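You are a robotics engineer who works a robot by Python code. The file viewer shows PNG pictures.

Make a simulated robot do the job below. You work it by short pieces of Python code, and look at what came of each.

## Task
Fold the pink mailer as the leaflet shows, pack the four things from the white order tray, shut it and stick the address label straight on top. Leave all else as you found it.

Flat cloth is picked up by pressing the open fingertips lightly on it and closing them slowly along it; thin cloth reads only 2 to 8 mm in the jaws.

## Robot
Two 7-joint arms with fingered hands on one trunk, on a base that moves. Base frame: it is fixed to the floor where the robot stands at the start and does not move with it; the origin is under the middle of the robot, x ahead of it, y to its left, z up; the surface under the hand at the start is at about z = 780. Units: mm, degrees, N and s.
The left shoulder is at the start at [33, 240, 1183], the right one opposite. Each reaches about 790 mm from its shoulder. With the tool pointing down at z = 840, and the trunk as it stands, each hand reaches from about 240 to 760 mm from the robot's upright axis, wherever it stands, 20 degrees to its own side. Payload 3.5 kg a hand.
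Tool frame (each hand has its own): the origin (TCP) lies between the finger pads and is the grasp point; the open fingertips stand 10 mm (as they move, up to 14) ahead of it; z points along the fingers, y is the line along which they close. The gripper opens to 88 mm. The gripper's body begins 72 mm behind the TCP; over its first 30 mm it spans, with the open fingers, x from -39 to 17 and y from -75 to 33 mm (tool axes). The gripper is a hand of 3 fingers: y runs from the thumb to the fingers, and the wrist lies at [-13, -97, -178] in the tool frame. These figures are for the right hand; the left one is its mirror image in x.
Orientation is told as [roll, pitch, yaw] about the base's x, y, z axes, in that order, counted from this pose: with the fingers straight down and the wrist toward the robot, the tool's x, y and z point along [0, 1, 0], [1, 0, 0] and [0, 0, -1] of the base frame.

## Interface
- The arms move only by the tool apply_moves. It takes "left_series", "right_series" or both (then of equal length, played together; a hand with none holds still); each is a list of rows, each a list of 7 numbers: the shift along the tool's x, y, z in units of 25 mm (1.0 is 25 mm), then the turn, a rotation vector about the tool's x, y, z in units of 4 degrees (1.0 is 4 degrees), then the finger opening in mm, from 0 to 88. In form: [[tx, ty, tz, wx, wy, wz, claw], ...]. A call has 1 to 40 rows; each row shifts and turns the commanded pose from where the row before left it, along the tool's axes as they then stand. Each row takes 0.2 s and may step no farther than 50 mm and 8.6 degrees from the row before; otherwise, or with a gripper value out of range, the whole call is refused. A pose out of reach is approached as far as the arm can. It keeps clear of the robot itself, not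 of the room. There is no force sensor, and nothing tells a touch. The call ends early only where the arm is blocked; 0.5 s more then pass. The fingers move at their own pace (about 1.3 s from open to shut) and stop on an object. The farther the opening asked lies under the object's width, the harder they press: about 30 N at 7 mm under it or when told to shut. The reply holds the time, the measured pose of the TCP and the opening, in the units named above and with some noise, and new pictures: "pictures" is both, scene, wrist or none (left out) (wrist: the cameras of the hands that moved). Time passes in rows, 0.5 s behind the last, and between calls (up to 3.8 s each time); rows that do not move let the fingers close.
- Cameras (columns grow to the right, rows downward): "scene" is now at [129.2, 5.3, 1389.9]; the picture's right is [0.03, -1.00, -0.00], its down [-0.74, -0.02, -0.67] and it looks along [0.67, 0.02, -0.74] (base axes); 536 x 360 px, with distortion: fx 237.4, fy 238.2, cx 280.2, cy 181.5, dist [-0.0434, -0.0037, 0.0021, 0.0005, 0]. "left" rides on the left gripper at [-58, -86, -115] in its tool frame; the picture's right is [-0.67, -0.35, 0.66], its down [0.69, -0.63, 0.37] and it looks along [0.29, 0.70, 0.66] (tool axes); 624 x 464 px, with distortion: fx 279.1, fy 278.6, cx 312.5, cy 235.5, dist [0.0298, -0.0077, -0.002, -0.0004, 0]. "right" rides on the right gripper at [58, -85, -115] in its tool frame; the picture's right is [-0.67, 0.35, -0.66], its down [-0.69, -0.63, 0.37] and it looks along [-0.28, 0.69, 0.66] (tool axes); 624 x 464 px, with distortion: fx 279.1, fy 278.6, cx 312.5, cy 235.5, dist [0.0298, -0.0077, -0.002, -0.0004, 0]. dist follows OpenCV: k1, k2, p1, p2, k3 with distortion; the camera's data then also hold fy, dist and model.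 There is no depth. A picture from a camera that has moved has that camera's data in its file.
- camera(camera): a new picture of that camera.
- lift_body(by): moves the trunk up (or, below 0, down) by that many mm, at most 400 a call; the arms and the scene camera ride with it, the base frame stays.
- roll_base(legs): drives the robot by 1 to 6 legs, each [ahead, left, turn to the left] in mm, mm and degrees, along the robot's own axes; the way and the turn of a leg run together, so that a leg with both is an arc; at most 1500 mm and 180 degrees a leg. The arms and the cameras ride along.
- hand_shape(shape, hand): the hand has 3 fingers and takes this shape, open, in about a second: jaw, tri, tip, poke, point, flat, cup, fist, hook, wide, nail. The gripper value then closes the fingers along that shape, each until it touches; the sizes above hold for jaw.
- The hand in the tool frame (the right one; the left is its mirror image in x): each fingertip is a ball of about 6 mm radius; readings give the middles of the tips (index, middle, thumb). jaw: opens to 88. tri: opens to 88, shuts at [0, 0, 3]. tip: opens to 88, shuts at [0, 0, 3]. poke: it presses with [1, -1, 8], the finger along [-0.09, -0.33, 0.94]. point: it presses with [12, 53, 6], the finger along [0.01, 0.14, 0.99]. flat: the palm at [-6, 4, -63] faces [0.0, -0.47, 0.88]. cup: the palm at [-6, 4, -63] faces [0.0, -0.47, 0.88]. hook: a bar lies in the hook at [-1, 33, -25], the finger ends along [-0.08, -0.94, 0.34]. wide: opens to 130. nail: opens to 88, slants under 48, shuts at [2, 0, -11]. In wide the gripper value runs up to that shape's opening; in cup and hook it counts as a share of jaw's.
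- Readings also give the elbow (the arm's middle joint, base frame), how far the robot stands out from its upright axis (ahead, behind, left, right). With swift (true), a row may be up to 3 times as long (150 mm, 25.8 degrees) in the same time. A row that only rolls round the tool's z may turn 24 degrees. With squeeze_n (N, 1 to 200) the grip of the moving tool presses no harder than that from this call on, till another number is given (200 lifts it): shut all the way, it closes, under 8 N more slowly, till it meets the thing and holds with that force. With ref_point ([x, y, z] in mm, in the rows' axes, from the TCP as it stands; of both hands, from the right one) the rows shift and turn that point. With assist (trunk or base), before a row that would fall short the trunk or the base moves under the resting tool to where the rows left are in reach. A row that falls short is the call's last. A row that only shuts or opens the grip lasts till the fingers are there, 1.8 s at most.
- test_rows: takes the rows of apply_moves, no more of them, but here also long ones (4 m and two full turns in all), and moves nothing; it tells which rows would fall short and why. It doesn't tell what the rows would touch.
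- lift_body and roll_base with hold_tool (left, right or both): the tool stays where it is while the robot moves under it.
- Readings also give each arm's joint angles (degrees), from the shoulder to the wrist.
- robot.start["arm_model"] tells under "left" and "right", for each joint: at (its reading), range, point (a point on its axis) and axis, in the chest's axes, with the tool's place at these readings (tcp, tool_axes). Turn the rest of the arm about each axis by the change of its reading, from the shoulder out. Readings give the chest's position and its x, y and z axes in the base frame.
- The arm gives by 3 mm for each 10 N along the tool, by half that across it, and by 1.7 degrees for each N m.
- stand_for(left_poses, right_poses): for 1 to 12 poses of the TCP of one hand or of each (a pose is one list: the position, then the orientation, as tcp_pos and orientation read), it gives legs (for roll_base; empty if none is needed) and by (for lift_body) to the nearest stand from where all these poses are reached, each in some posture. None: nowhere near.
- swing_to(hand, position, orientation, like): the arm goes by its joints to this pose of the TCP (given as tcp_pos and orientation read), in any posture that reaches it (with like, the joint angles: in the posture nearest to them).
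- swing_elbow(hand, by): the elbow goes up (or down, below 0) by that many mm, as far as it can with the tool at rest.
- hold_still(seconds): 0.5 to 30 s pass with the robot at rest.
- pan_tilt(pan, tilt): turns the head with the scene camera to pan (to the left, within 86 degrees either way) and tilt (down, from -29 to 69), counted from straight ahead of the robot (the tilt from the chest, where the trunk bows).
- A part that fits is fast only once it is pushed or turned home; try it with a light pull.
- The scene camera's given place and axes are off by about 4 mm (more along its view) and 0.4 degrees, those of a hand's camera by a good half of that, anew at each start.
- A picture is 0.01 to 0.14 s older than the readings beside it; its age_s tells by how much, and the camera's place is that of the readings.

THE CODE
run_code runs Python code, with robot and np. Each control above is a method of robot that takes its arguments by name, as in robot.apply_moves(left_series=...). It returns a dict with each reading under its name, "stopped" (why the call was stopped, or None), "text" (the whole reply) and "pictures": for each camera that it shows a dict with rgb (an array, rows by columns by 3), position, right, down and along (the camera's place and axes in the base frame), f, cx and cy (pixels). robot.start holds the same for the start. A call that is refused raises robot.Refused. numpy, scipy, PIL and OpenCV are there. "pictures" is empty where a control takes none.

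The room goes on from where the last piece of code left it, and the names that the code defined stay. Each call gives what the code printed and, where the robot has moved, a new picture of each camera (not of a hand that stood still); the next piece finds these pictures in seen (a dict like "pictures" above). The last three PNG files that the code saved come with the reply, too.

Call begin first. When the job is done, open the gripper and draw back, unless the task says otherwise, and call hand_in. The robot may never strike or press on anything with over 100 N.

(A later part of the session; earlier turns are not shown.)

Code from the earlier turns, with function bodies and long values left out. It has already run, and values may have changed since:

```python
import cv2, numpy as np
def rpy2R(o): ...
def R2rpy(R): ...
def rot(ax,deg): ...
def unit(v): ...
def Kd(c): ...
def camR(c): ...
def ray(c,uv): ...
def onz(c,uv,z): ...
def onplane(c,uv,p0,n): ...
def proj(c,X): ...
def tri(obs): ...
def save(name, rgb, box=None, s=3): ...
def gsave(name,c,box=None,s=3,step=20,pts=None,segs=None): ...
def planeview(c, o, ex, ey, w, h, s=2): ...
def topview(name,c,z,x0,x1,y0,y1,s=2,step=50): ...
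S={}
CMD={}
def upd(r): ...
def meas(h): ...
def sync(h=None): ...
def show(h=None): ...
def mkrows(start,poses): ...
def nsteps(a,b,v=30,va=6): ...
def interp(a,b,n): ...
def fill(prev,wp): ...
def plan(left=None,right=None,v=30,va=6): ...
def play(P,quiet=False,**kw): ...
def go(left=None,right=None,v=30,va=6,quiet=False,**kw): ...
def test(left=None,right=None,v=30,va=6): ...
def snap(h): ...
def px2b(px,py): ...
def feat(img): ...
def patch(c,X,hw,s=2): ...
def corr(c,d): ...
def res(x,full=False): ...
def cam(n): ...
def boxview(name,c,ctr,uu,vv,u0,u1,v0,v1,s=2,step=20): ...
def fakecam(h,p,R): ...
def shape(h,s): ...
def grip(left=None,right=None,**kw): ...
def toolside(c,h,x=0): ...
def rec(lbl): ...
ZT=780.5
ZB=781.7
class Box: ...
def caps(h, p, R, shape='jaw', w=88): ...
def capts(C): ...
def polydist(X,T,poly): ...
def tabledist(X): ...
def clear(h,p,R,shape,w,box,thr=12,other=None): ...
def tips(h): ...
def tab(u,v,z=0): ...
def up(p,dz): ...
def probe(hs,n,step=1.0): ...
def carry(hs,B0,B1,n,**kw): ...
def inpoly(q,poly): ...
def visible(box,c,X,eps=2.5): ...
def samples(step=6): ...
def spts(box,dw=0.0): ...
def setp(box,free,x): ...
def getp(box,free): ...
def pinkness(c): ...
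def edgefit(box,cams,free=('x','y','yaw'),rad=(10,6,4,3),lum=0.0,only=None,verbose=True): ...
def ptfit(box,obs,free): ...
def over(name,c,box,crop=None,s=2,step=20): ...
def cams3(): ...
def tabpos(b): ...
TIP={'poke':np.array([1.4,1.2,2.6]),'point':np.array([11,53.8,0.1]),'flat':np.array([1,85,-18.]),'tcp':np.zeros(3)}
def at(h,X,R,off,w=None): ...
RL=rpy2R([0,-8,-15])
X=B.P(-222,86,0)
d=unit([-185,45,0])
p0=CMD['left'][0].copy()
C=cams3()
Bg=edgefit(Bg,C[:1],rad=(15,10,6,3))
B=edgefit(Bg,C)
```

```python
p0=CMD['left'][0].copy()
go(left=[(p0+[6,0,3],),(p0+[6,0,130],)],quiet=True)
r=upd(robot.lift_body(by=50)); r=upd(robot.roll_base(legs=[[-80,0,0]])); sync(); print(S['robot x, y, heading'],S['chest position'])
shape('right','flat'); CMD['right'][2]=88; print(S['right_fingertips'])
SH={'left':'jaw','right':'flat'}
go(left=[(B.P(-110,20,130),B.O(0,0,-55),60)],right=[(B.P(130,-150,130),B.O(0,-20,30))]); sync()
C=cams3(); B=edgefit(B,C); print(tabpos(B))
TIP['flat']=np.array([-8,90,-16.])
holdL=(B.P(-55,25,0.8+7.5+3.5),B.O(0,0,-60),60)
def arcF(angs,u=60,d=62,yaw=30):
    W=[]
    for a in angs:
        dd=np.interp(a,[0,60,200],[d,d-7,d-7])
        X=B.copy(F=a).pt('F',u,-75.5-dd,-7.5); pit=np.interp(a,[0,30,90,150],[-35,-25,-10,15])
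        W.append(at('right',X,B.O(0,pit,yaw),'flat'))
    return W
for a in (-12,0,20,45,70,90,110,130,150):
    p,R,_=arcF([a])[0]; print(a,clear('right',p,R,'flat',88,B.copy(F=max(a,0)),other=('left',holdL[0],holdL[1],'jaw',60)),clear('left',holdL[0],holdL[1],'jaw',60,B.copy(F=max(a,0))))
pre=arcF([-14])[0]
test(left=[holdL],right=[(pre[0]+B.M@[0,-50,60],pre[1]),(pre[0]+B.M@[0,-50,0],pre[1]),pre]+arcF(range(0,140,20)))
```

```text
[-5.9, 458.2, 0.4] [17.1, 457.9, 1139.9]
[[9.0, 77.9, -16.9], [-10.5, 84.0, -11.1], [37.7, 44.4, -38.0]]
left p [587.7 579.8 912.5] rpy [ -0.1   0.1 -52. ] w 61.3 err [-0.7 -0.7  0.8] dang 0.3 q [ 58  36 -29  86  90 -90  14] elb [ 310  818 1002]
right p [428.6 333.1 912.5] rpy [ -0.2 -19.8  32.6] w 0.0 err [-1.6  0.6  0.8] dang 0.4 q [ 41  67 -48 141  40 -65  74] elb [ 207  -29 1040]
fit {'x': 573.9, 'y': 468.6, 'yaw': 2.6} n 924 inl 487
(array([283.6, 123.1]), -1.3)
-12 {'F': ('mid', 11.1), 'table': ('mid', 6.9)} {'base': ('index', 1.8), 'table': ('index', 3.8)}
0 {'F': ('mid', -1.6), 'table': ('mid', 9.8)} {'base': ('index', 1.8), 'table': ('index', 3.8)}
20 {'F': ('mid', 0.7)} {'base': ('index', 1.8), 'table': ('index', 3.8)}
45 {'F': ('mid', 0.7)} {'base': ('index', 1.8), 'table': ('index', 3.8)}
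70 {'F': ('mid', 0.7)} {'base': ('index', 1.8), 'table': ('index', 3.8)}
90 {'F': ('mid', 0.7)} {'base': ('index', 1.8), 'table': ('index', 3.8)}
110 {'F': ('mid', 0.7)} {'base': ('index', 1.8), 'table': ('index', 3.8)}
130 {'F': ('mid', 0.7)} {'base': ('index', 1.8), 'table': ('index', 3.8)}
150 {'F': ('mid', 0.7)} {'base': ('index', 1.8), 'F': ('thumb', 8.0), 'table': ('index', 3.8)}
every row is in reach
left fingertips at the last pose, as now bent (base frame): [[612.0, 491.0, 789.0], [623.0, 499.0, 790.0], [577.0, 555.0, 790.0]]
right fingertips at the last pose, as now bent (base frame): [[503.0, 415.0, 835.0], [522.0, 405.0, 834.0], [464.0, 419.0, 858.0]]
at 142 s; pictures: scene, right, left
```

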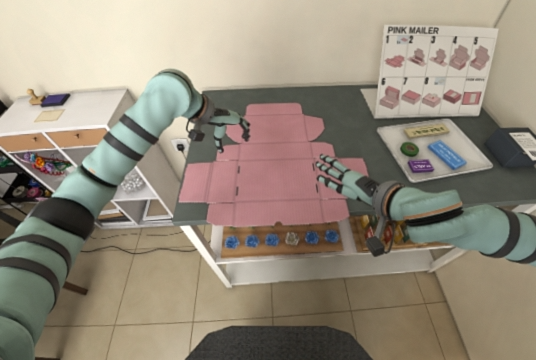

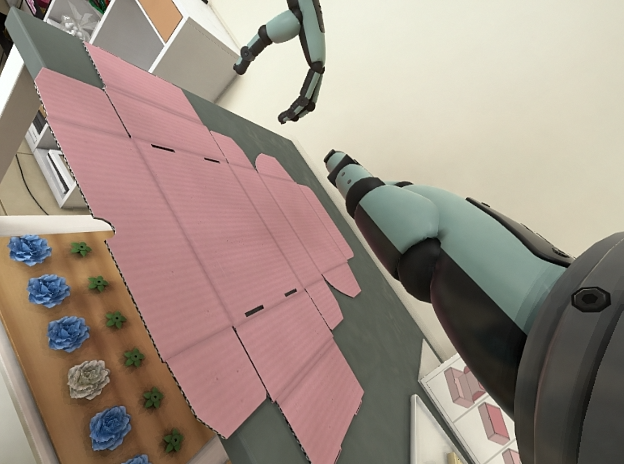

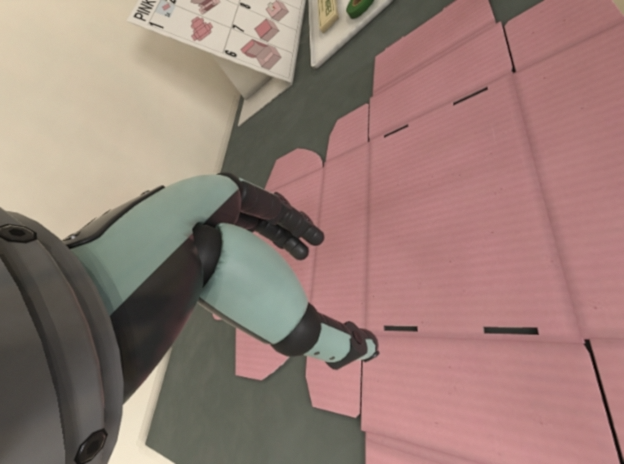

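```python
print(S['right_fingertips'])
def mytip(h,i): return np.array(S[h+'_fingertips'][i])*([1,1,1] if h=='right' else [-1,1,1])
TIP['flat']=mytip('right',1)
pre=arcF([-16])[0]
go(left=[(up(holdL[0],12),holdL[1])],right=[(pre[0]+B.M@[0,-50,110],pre[1]),(pre[0]+B.M@[0,-45,0],pre[1])],v=20); sync()
print(S['right_fingertips']); TIP['flat']=mytip('right',1); pre=arcF([-16])[0]
go(left=[(up(holdL[0],-3.5),holdL[1])],right=[pre],v=8)
print(B.inv(tips('left')),B.inv(tips('right')))
```

```text
[[9.9, 78.2, -16.9], [-8.6, 88.9, -15.8], [33.9, 47.2, -38.7]]
left p [595.6 524.8 806.5] rpy [  0.4   0.  -57.3] w 61.3 err [-0.8  0.2  1. ] dang 0.4 q [ 55  24 -33  71  79 -76  -3] elb [305 763 962]
right p [340.5 374.1 692.6] rpy [ -0.1 -35.1  32.9] w 0.0 err [ 0.1  0.7 -0.9] dang 0.3 q [ -1  38 -50 111 -58 -24  91] elb [ 31  49 888]
[[10.3, 79.1, -17.8], [-8.6, 88.9, -15.8], [33.9, 47.2, -38.7]]
left p [597.5 524.4 792.9] rpy [  0.   -0.3 -57.3] w 60.5 err [ 1.1 -0.2  2.9] dang 0.3 q [ 55  23 -33  68  79 -74  -6] elb [305 756 963]
right p [385.9 374.7 696.1] rpy [  0.1 -34.9  32.8] w 0.0 err [ 0.5 -0.7  2.6] dang 0.3 q [  6  38 -51 107 -49 -24  89] elb [ 73  52 884]
[[-22.4  39.6   7.8]
 [-28.8  51.1   8.1]
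 [-85.9   7.5   7.9]] [[  49.  -150.2  -22.9]
 [  60.5 -132.5  -21.8]
 [  47.6 -194.8  -26.8]]
at 146 s; pictures: scene, right, left
```

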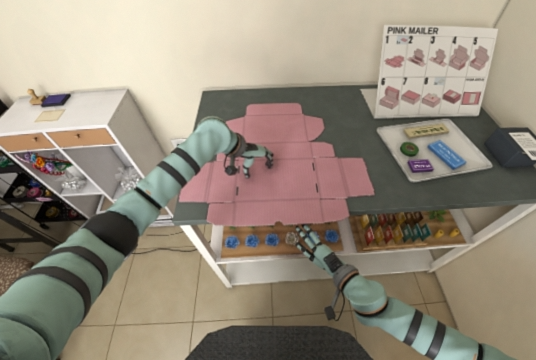

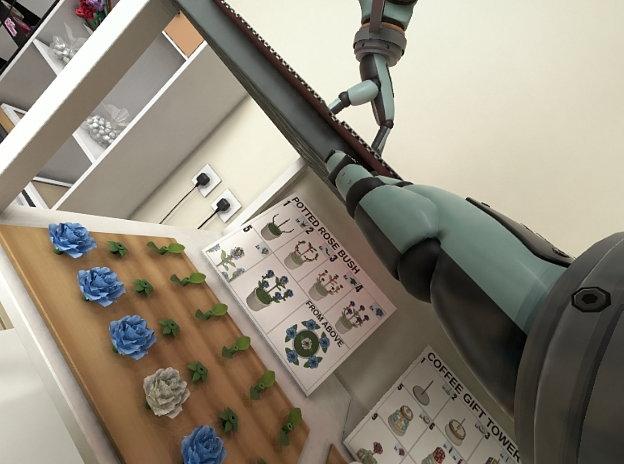

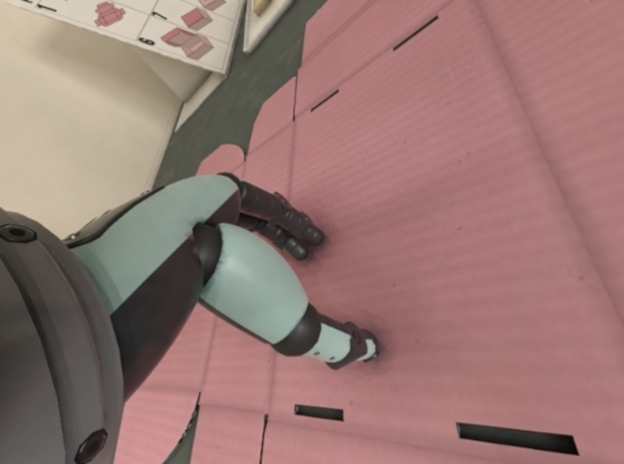

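```python
go(right=arcF([-8,0,10,20,30,40,50,60,70,80,90]),v=12)
C=cams3(); B=edgefit(B.copy(F=90),C,free=('x','y','yaw','F')); print(B.inv(tips('right')),S['right_fingertips'])
over('a.png',C[2],B); over('b.png',C[0],B,(150,80,400,280),4)
```

```text
right p [415.5 363.2 805.5] rpy [ 0.5 -9.8 32.6] w 0.0 err [-2.1 -3.2 -0.2] dang 0.5 q [ 40  53 -59 128  35 -69  72] elb [224  14 980]
fit {'x': 589.9, 'y': 461.8, 'yaw': 10.8, 'F': 69.3} n 777 inl 469
[[  26.9 -122.9   58. ]
 [  40.9 -108.4   55.4]
 [  18.4 -165.2   70.3]] [[10.1, 80.7, -20.7], [-8.3, 88.3, -16.9], [33.9, 47.2, -38.7]]
at 150 s; pictures: scene, right, a.png, b.png
```

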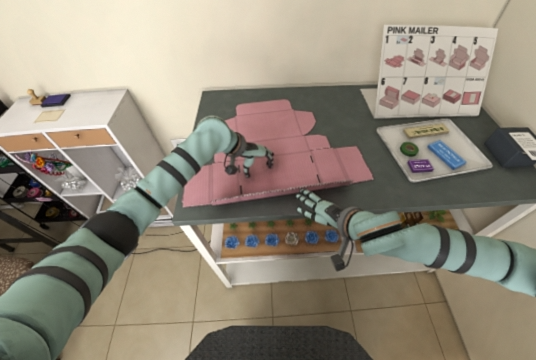

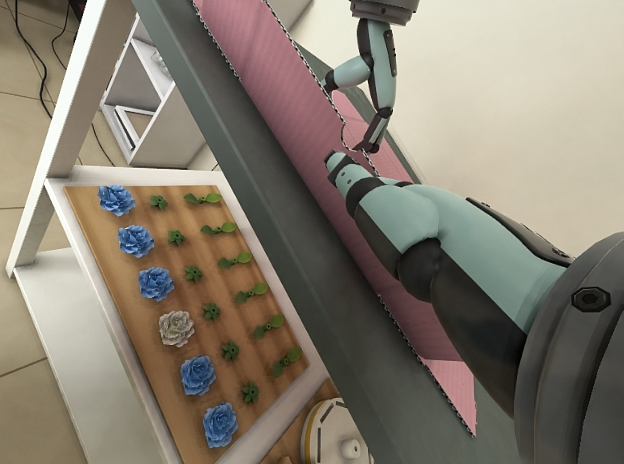

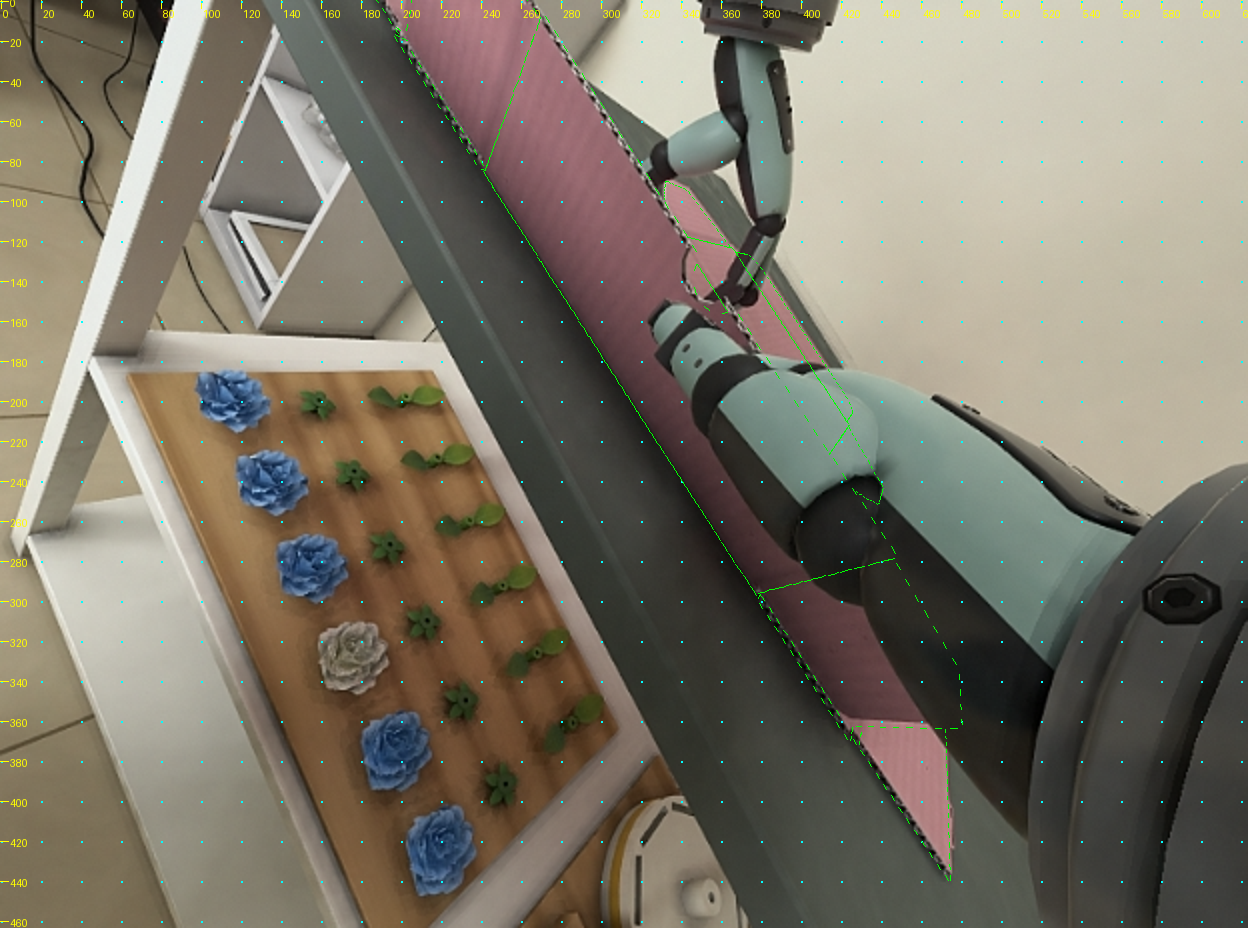

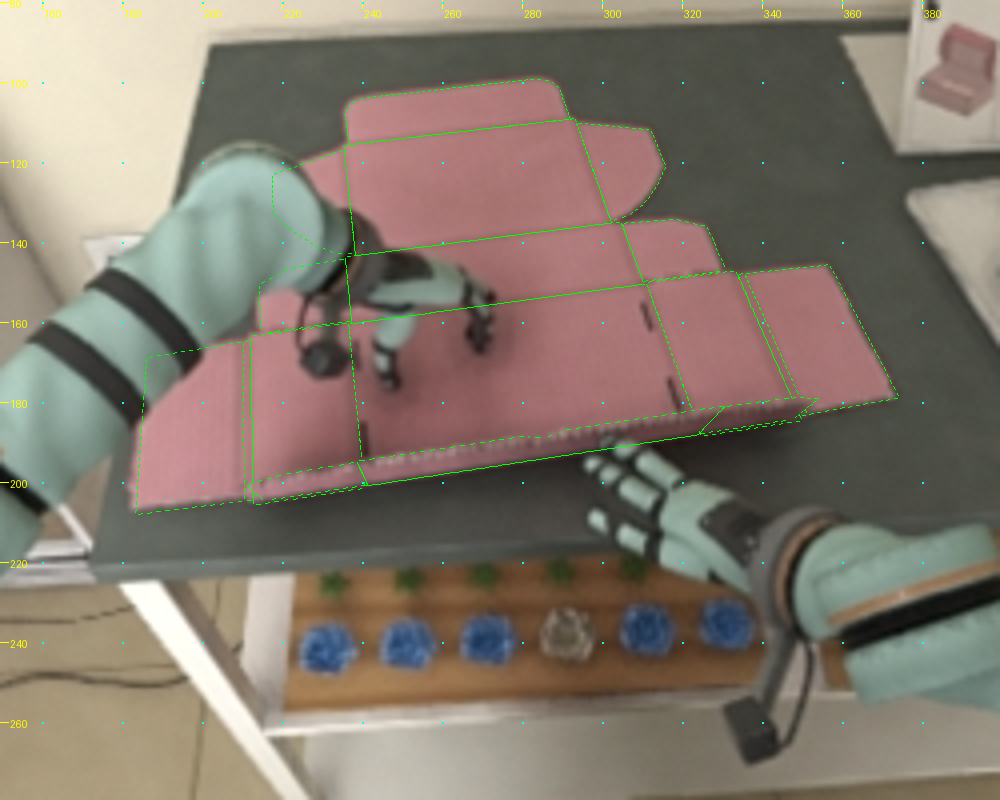

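```python
p0=CMD['right'][0].copy()
go(right=[(p0+B.M@[0,-70,-10],)],v=12)
robot.hold_still(seconds=2)
C=cams3()
for a in (20,35,50,65): b=edgefit(B.copy(F=a),C,free=('x','y','yaw','F'))
show('left')
```

```text
right p [349.9 353.2 798.4] rpy [  0.4 -10.1  32.5] w 0.0 err [ 1.  -0.1  2.7] dang 0.4 q [ 30  56 -61 139  25 -73  77] elb [180  -7 969]
fit {'x': 590.9, 'y': 461.5, 'yaw': 11.1, 'F': 19.3} n 641 inl 388
fit {'x': 592.4, 'y': 461.6, 'yaw': 10.8, 'F': 32.9} n 666 inl 375
fit {'x': 592.2, 'y': 461.6, 'yaw': 10.8, 'F': 35.6} n 654 inl 386
fit {'x': 591.1, 'y': 461.6, 'yaw': 11.1, 'F': 56.3} n 489 inl 300
left p [599.2 523.4 793.3] rpy [ -0.4   0.  -57.5] w 54.8 err [ 2.8 -1.2  3.3] dang 0.4 q [ 55  23 -33  67  79 -74  -6] elb [304 756 960]
at 154 s; pictures: scene, right, left
```

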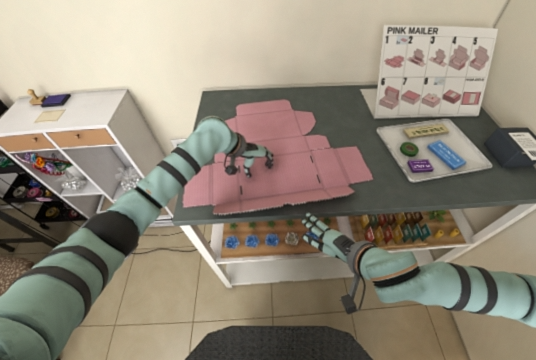

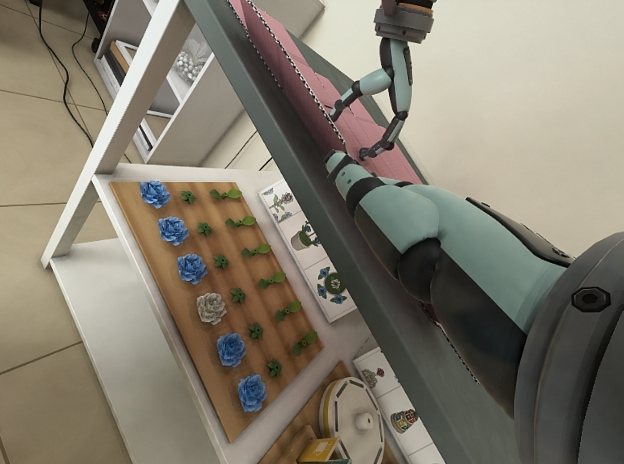

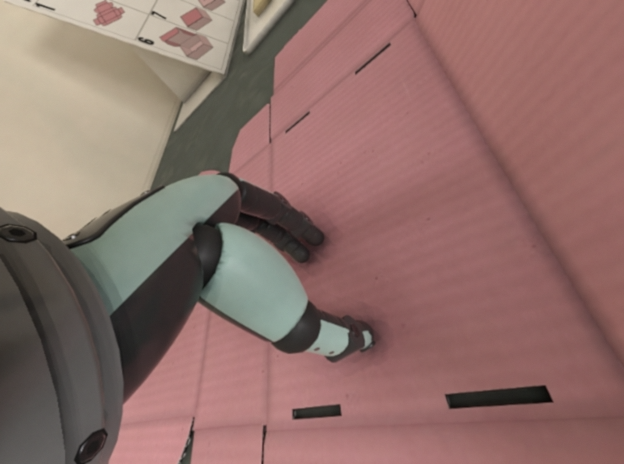

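```python
B=edgefit(B.copy(F=35),C,free=('x','y','yaw','F'))
go(left=[(up(CMD['left'][0],45),)],quiet=True)
shape('left','wide'); CMD['left'][2]=130; SH['left']='wide'
ZW=776.2-ZB  # TCP height over the box plane at which wide pads touch
holdL=(B.P(0,22,ZW),B.O(0,0,-80),130)
go(left=[(up(holdL[0],40),holdL[1]),(up(holdL[0],10),holdL[1])],v=20); sync('left')
go(left=[(up(holdL[0],-6.5),holdL[1])],v=8)
print(B.inv(tips('left')))
for a in (30,60,90,110,130,150):
    p,R,_=arcF([a],u=38,d=66,yaw=20)[0]; print(a,clear('right',p,R,'flat',88,B.copy(F=max(a,0)),other=('left',holdL[0],holdL[1],'jaw',88)),clear('left',holdL[0],holdL[1],'jaw',88,B.copy(F=max(a,0))))
```

```text
fit {'x': 592.4, 'y': 461.6, 'yaw': 10.8, 'F': 32.9} n 666 inl 375
left p [616.2 465.4 784.9] rpy [ -0.4   0.1 -69.1] w 129.6 err [ 2.2 -0.4 -1.3] dang 0.4 q [ 65  12 -33  45  86 -73 -26] elb [334 688 991]
left p [614.5 467.2 775.4] rpy [  0.3  -0.7 -69.6] w 129.9 err [0.5 1.4 5.7] dang 0.9 q [ 64  12 -32  44  85 -71 -29] elb [333 687 988]
[[ 69.3  29.7   8. ]
 [ 67.9  45.1   6.7]
 [-71.2  10.8   6.4]]
30 {'F': ('mid', -0.2)} {'base': ('thumb', -6.8), 'table': ('thumb', -6.5)}
60 {'F': ('mid', -0.2)} {'base': ('thumb', -6.8), 'table': ('thumb', -6.5)}
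90 {'F': ('mid', -0.1)} {'base': ('thumb', -6.8), 'table': ('thumb', -6.5)}
110 {'F': ('mid', 0.0)} {'base': ('thumb', -6.8), 'table': ('thumb', -6.5)}
130 {'F': ('mid', 0.1)} {'base': ('thumb', -6.8), 'table': ('thumb', -6.5)}
150 {'F': ('mid', 0.2), 'hand': ('mid', 'palm', 36.7)} {'base': ('thumb', -6.8), 'table': ('thumb', -6.5)}
at 159 s; pictures: scene, left
```

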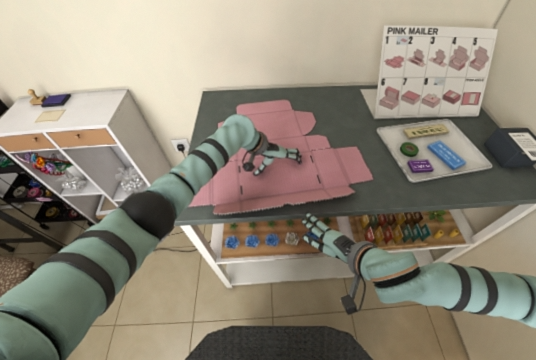

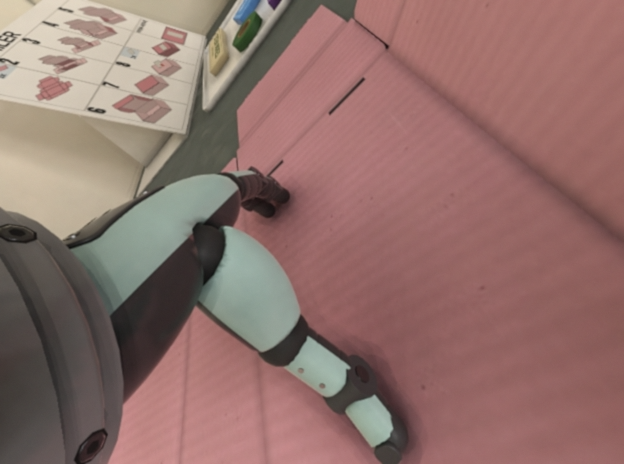

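```python
sync('right')
W=arcF([22,35,50,65,80,90,100,110,120,130],u=38,d=66,yaw=20)
go(right=[(W[0][0]+B.M@[0,-25,0],W[0][1])]+W,v=12)
C=cams3(); b=edgefit(B.copy(F=128),C,free=('x','y','yaw','F')); print(b.inv(tips('right')))
over('a.png',C[2],b); over('b.png',C[1],b)
```

```text
right p [473.4 378.8 824.7] rpy [-0.2  6.5 31. ] w 0.0 err [-1.7  1.4 -1.6] dang 0.3 q [ 60  47 -63 112  68 -81  69] elb [ 305   60 1025]
fit {'x': 590.6, 'y': 462.8, 'yaw': 10.5, 'F': 130.8} n 638 inl 299
[[ 22.8 -56.8  54.4]
 [ 37.  -38.8  54.3]
 [ 11.4 -94.4  76. ]]
at 163 s; pictures: scene, right, a.png, b.png
```

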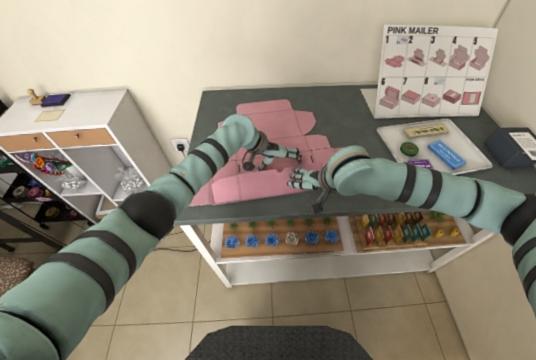

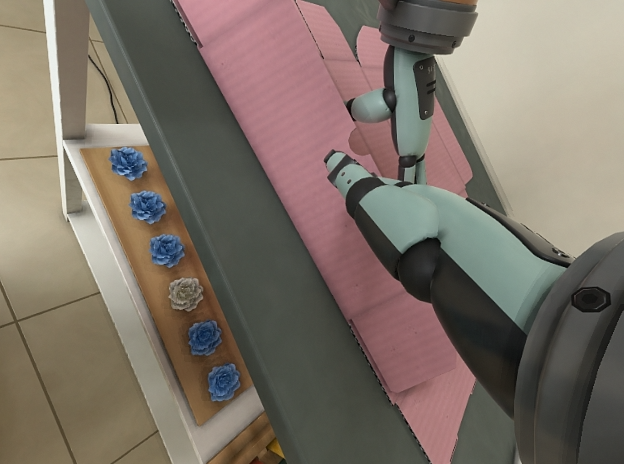

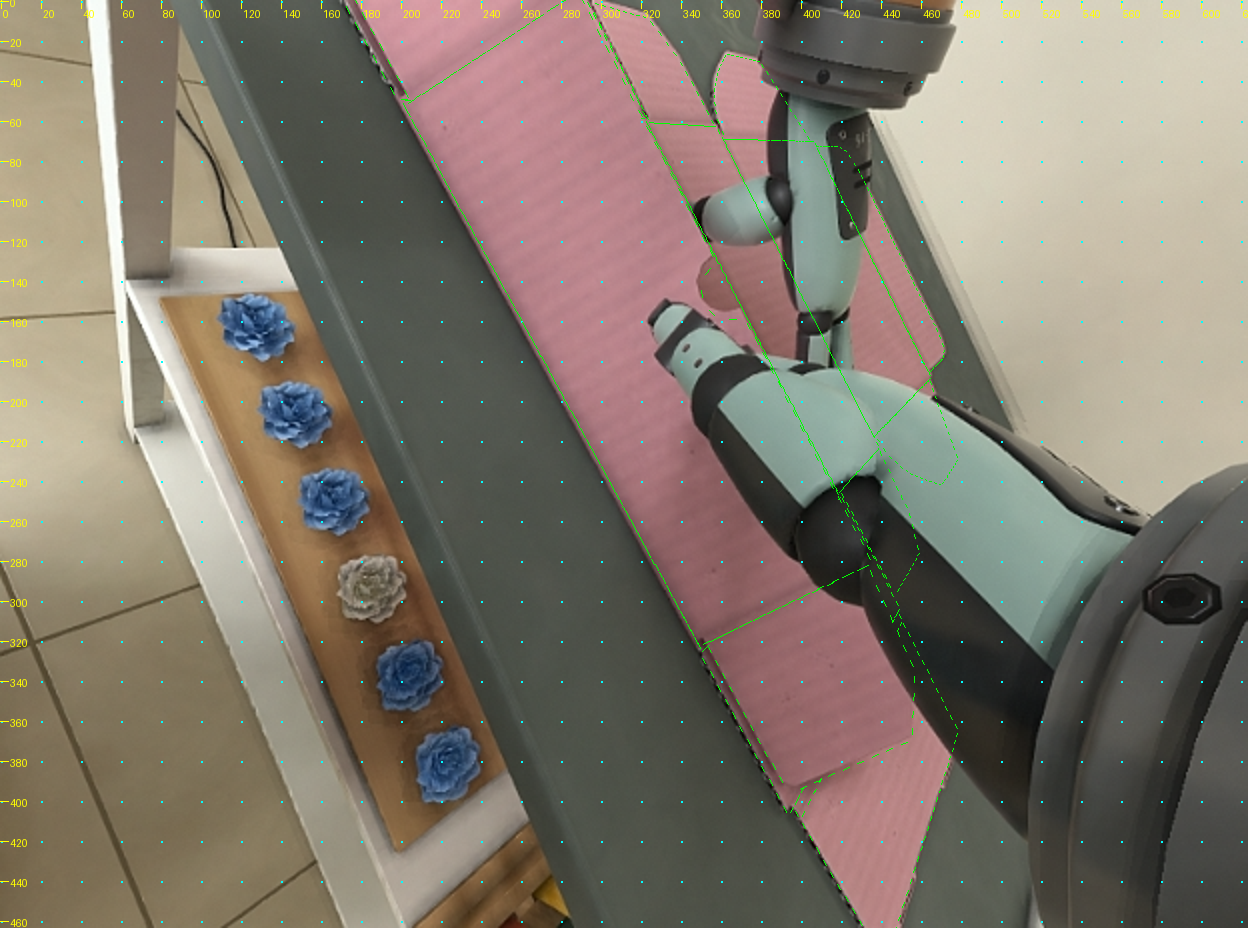

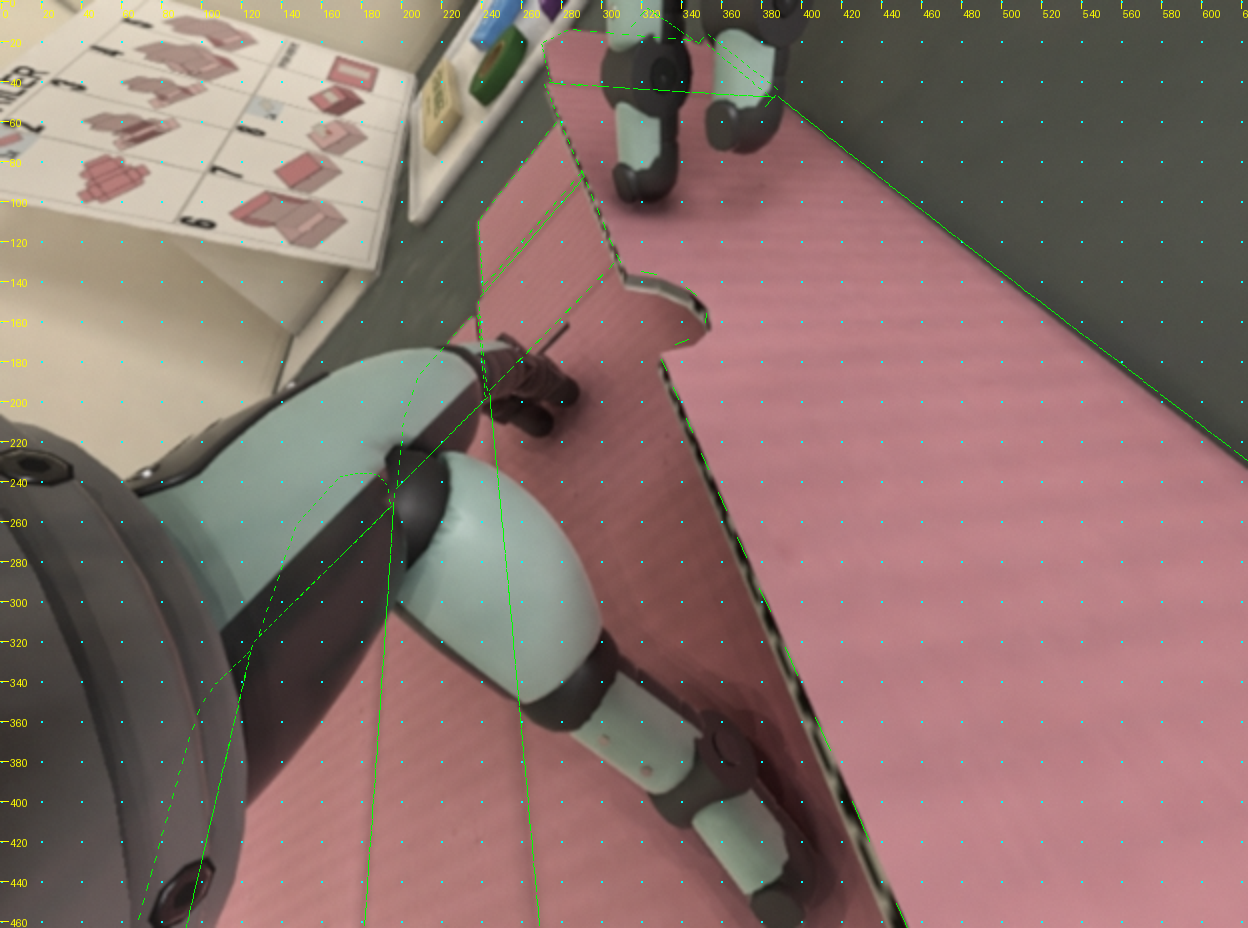

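```python
B=b
go(right=arcF([120,105,90,75,60],u=38,d=66,yaw=20),v=12)
def scan(box,C,k,vals,free=None,rad=(6,4,3),**kw):
    from scipy.ndimage import map_coordinates
    sc=[]
    G=[[cv2.GaussianBlur(g,(0,0),1.0) for g in pinkness(c)] for c in C]
    for a in vals:
        b=box.copy(**{k:a}); X,D=spts(b,0.5); tot=0
        for c,(g,l) in zip(C,G):
            q=proj(c,X); t=proj(c,X+D)-q; t/=np.linalg.norm(t,axis=1,keepdims=True)+1e-9; nn=np.c_[-t[:,1],t[:,0]]
            H,W=g.shape; ok=visible(b,c,X)&(q[:,0]>3)&(q[:,0]<W-4)&(q[:,1]>3)&(q[:,1]<H-4)
            f=lambda im,s:map_coordinates(im,[(q+nn*s)[ok,1],(q+nn*s)[ok,0]],order=1,mode='nearest')
            d=np.minimum(abs(f(g,1.5)-f(g,-1.5))+0.5*abs(f(l,1.5)-f(l,-1.5)),0.3)*(np.maximum(f(g,2.5),f(g,-2.5))>0.6)
            tot+=(d-0.04).sum()
        sc.append(tot)
    i=int(np.argmax(sc)); print('scan',k,vals[i],np.round(np.array(sc)[max(0,i-3):i+4],1),'median %.1f'%np.median(sc))
    return box.copy(**{k:float(vals[i])})
C=cams3(); b=scan(B,C,'F',np.arange(50,130,1.5)); b=edgefit(b,C,free=('x','y','yaw','F'),rad=(4,3))
over('a.png',C[2],b); over('b.png',C[1],b)
```

```text
right p [415.3 372.5 786. ] rpy [ -0.2 -17.3  30.7] w 0.0 err [ 0.7  0.7 -1.2] dang 0.3 q [ 34  51 -61 127  16 -63  78] elb [201  17 953]
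scan F 54.5 [155.  172.1 179.  179.5 179.5 178.8 178.6] median 154.1
fit {'x': 587.9, 'y': 461.6, 'yaw': 11.0, 'F': 57.0} n 700 inl 420
at 166 s; pictures: scene, right, a.png, b.png
```

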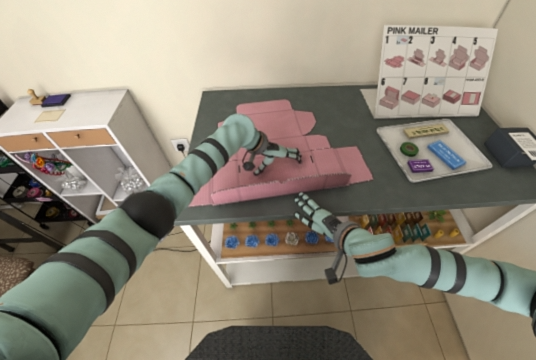

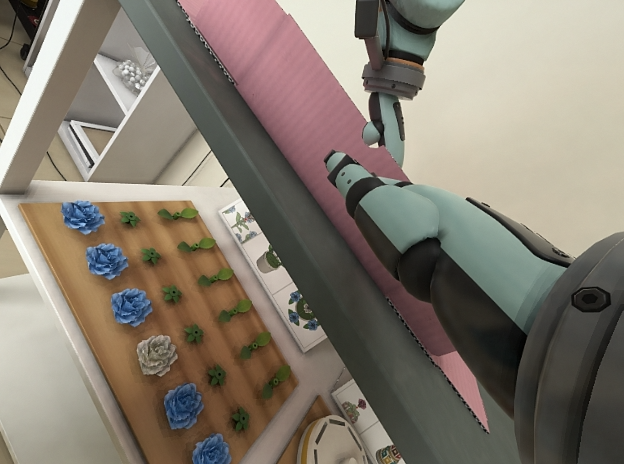

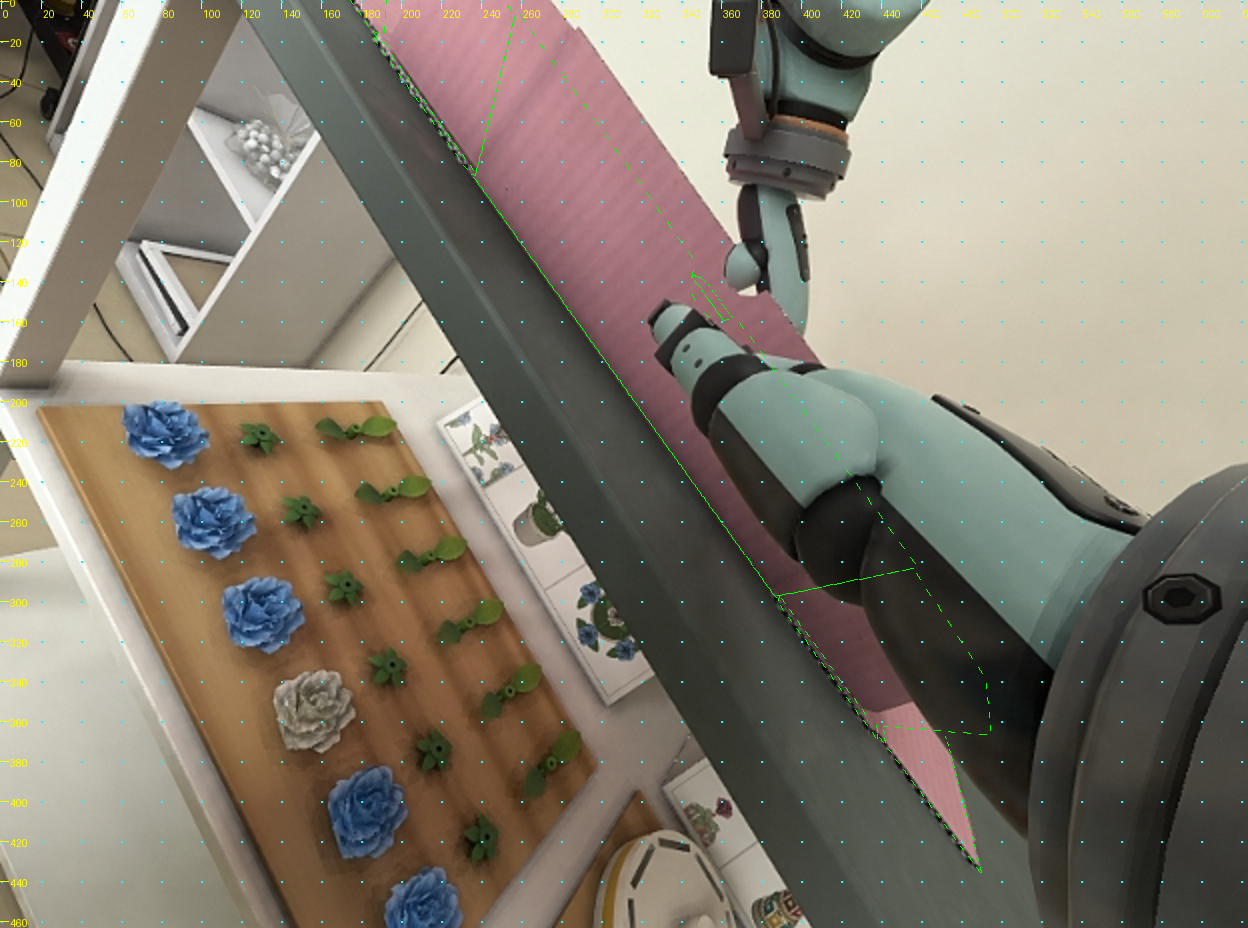

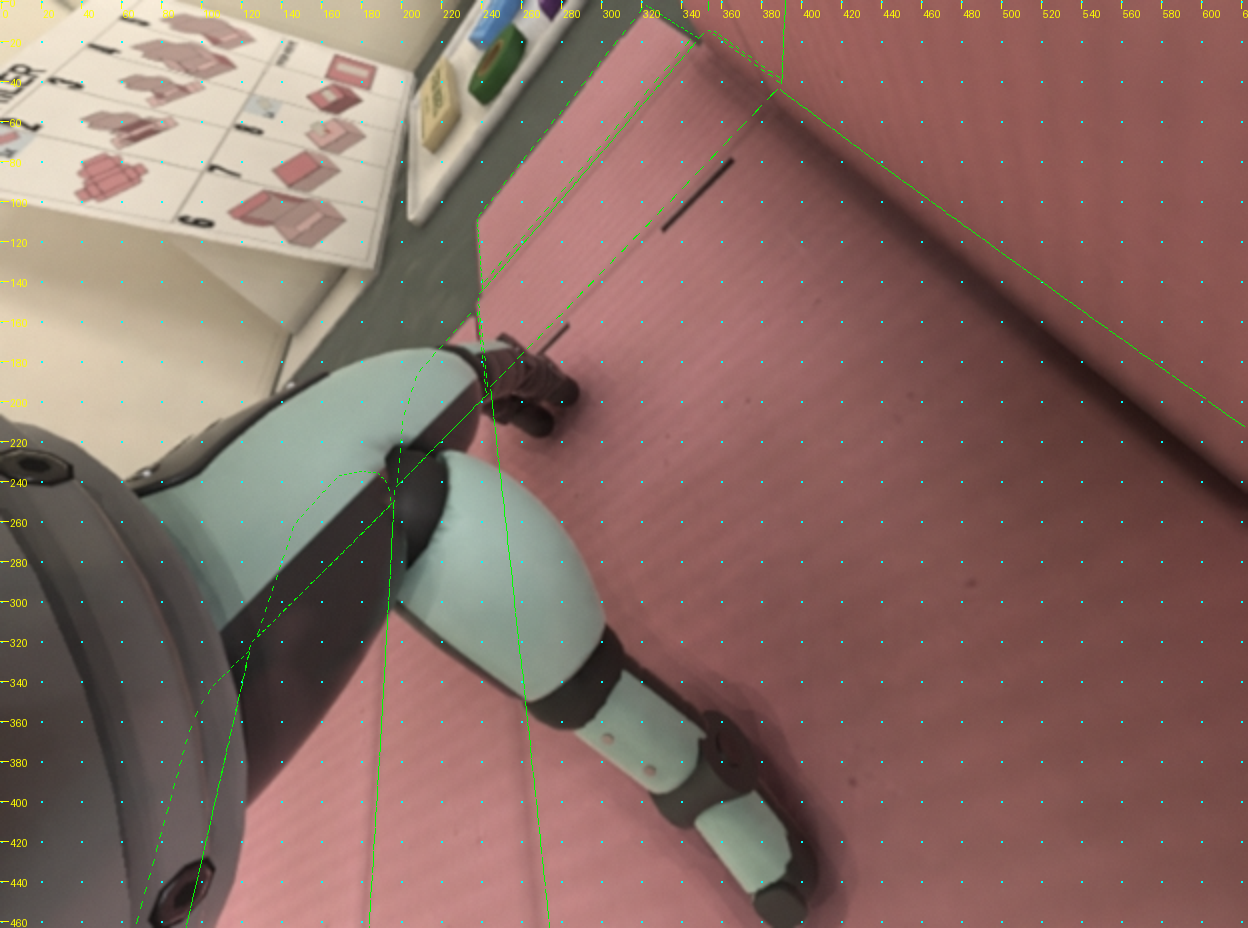

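```python
b=ptfit(B.copy(F=90),[(C[2],('F',-118,-150.5),(289,14)),(C[2],('F',12,-150.5),(383,146))],('F',))
b=edgefit(b,C,free=('x','y','yaw','F'),rad=(4,3)); B=b
over('a.png',C[2],b); over('b.png',C[0],b,(150,80,400,280),4)
```

```text
ptfit {'F': 81.7} [ 0.  -1.6  2.8  2.1]
fit {'x': 587.1, 'y': 461.0, 'yaw': 11.4, 'F': 82.0} n 625 inl 337
at 166 s; pictures: a.png, b.png
```

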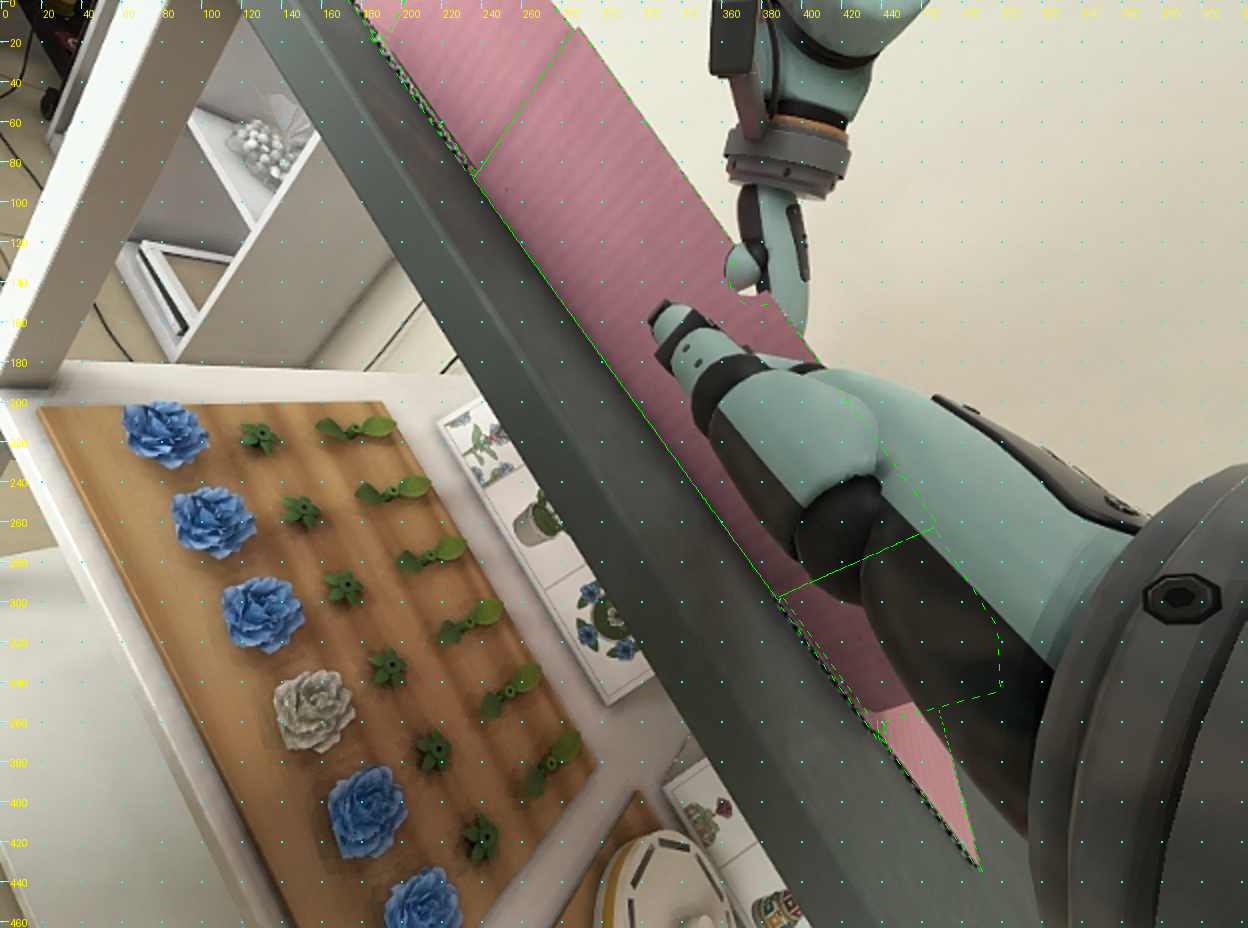

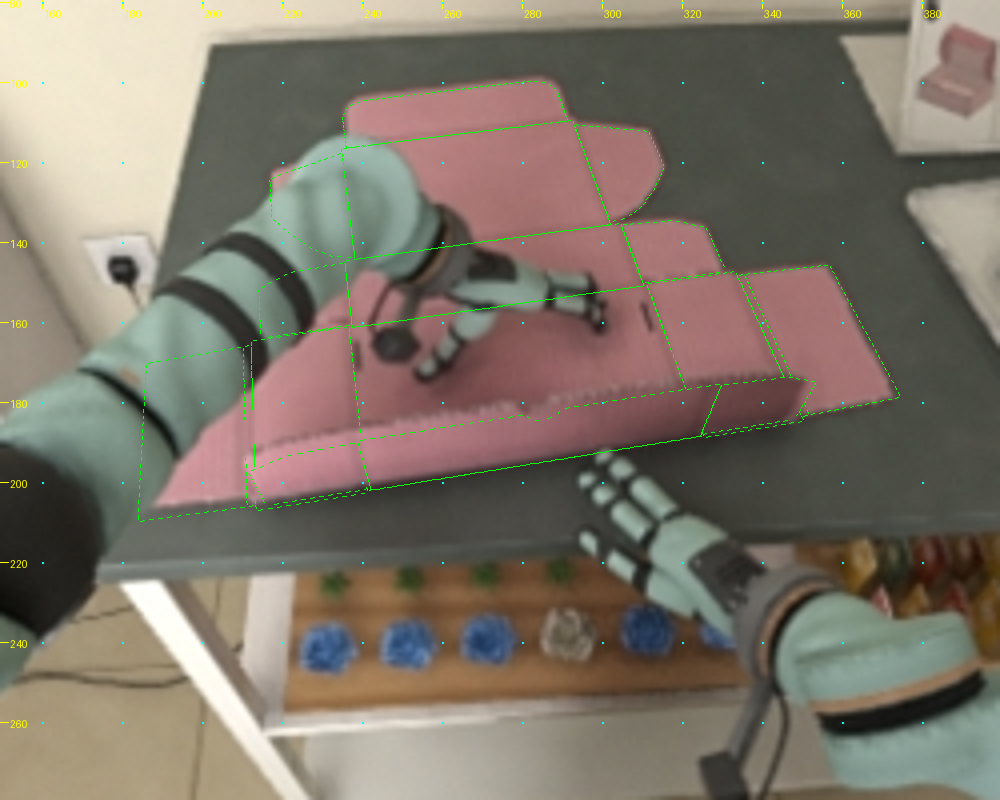

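```python
B.x+=3; B.y+=0.8; B.yaw=10.7
go(right=arcF([75,90,105,120,130,136,141],u=38,d=66,yaw=20),v=12)
C=cams3(); b=edgefit(B.copy(F=141),C,free=('x','y','yaw','F'),rad=(6,4,3))
go(right=arcF([130,115,100,85,70],u=38,d=66,yaw=20),v=12)
p0=CMD['right'][0].copy()
go(left=[(up(CMD['left'][0],20),),(B.P(-120,-20,170),B.O(0,0,-50))],right=[(p0+B.M@[20,-20,20],),(B.P(200,-90,150),B.O(10,0,35))],v=20)
C=cams3(); B=edgefit(B.copy(F=90),C,free=('x','y','yaw','F','eFL','eFR'),rad=(8,6,4,3))
over('a.png',C[2],B); over('b.png',C[1],B)
```

```text
right p [478.9 379.7 827.7] rpy [ 0.  10.7 31.1] w 0.0 err [-2.5  0.3  1.2] dang 0.7 q [ 64  46 -65 108  74 -82  68] elb [ 316   75 1038]
fit {'x': 590.1, 'y': 460.5, 'yaw': 10.6, 'F': 141.5} n 624 inl 336
right p [422.3 371.4 795.4] rpy [  0.1 -14.8  30.5] w 0.0 err [ 0.8  0.3 -0.9] dang 0.3 q [ 38  52 -61 127  23 -66  77] elb [219  22 969]
left p [548.6 576.7 950.9] rpy [  0.1  -0.3 -39.7] w 129.5 err [ 0.4  0.7 -0.8] dang 0.5 q [ 57  41 -29 104  86 -97  42] elb [ 300  843 1010]
right p [538.1 250.3 931.6] rpy [10.   0.3 45.8] w 0.0 err [-0.7  1.7 -0.1] dang 0.3 q [ 72  73 -66  98 118 -55   7] elb [ 264  -13 1141]
fit {'x': 589.2, 'y': 464.0, 'yaw': 10.5, 'F': 94.4, 'eFL': -2.3, 'eFR': -2.7} n 1135 inl 644
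at 174 s; pictures: scene, right, left, a.png, b.png
```

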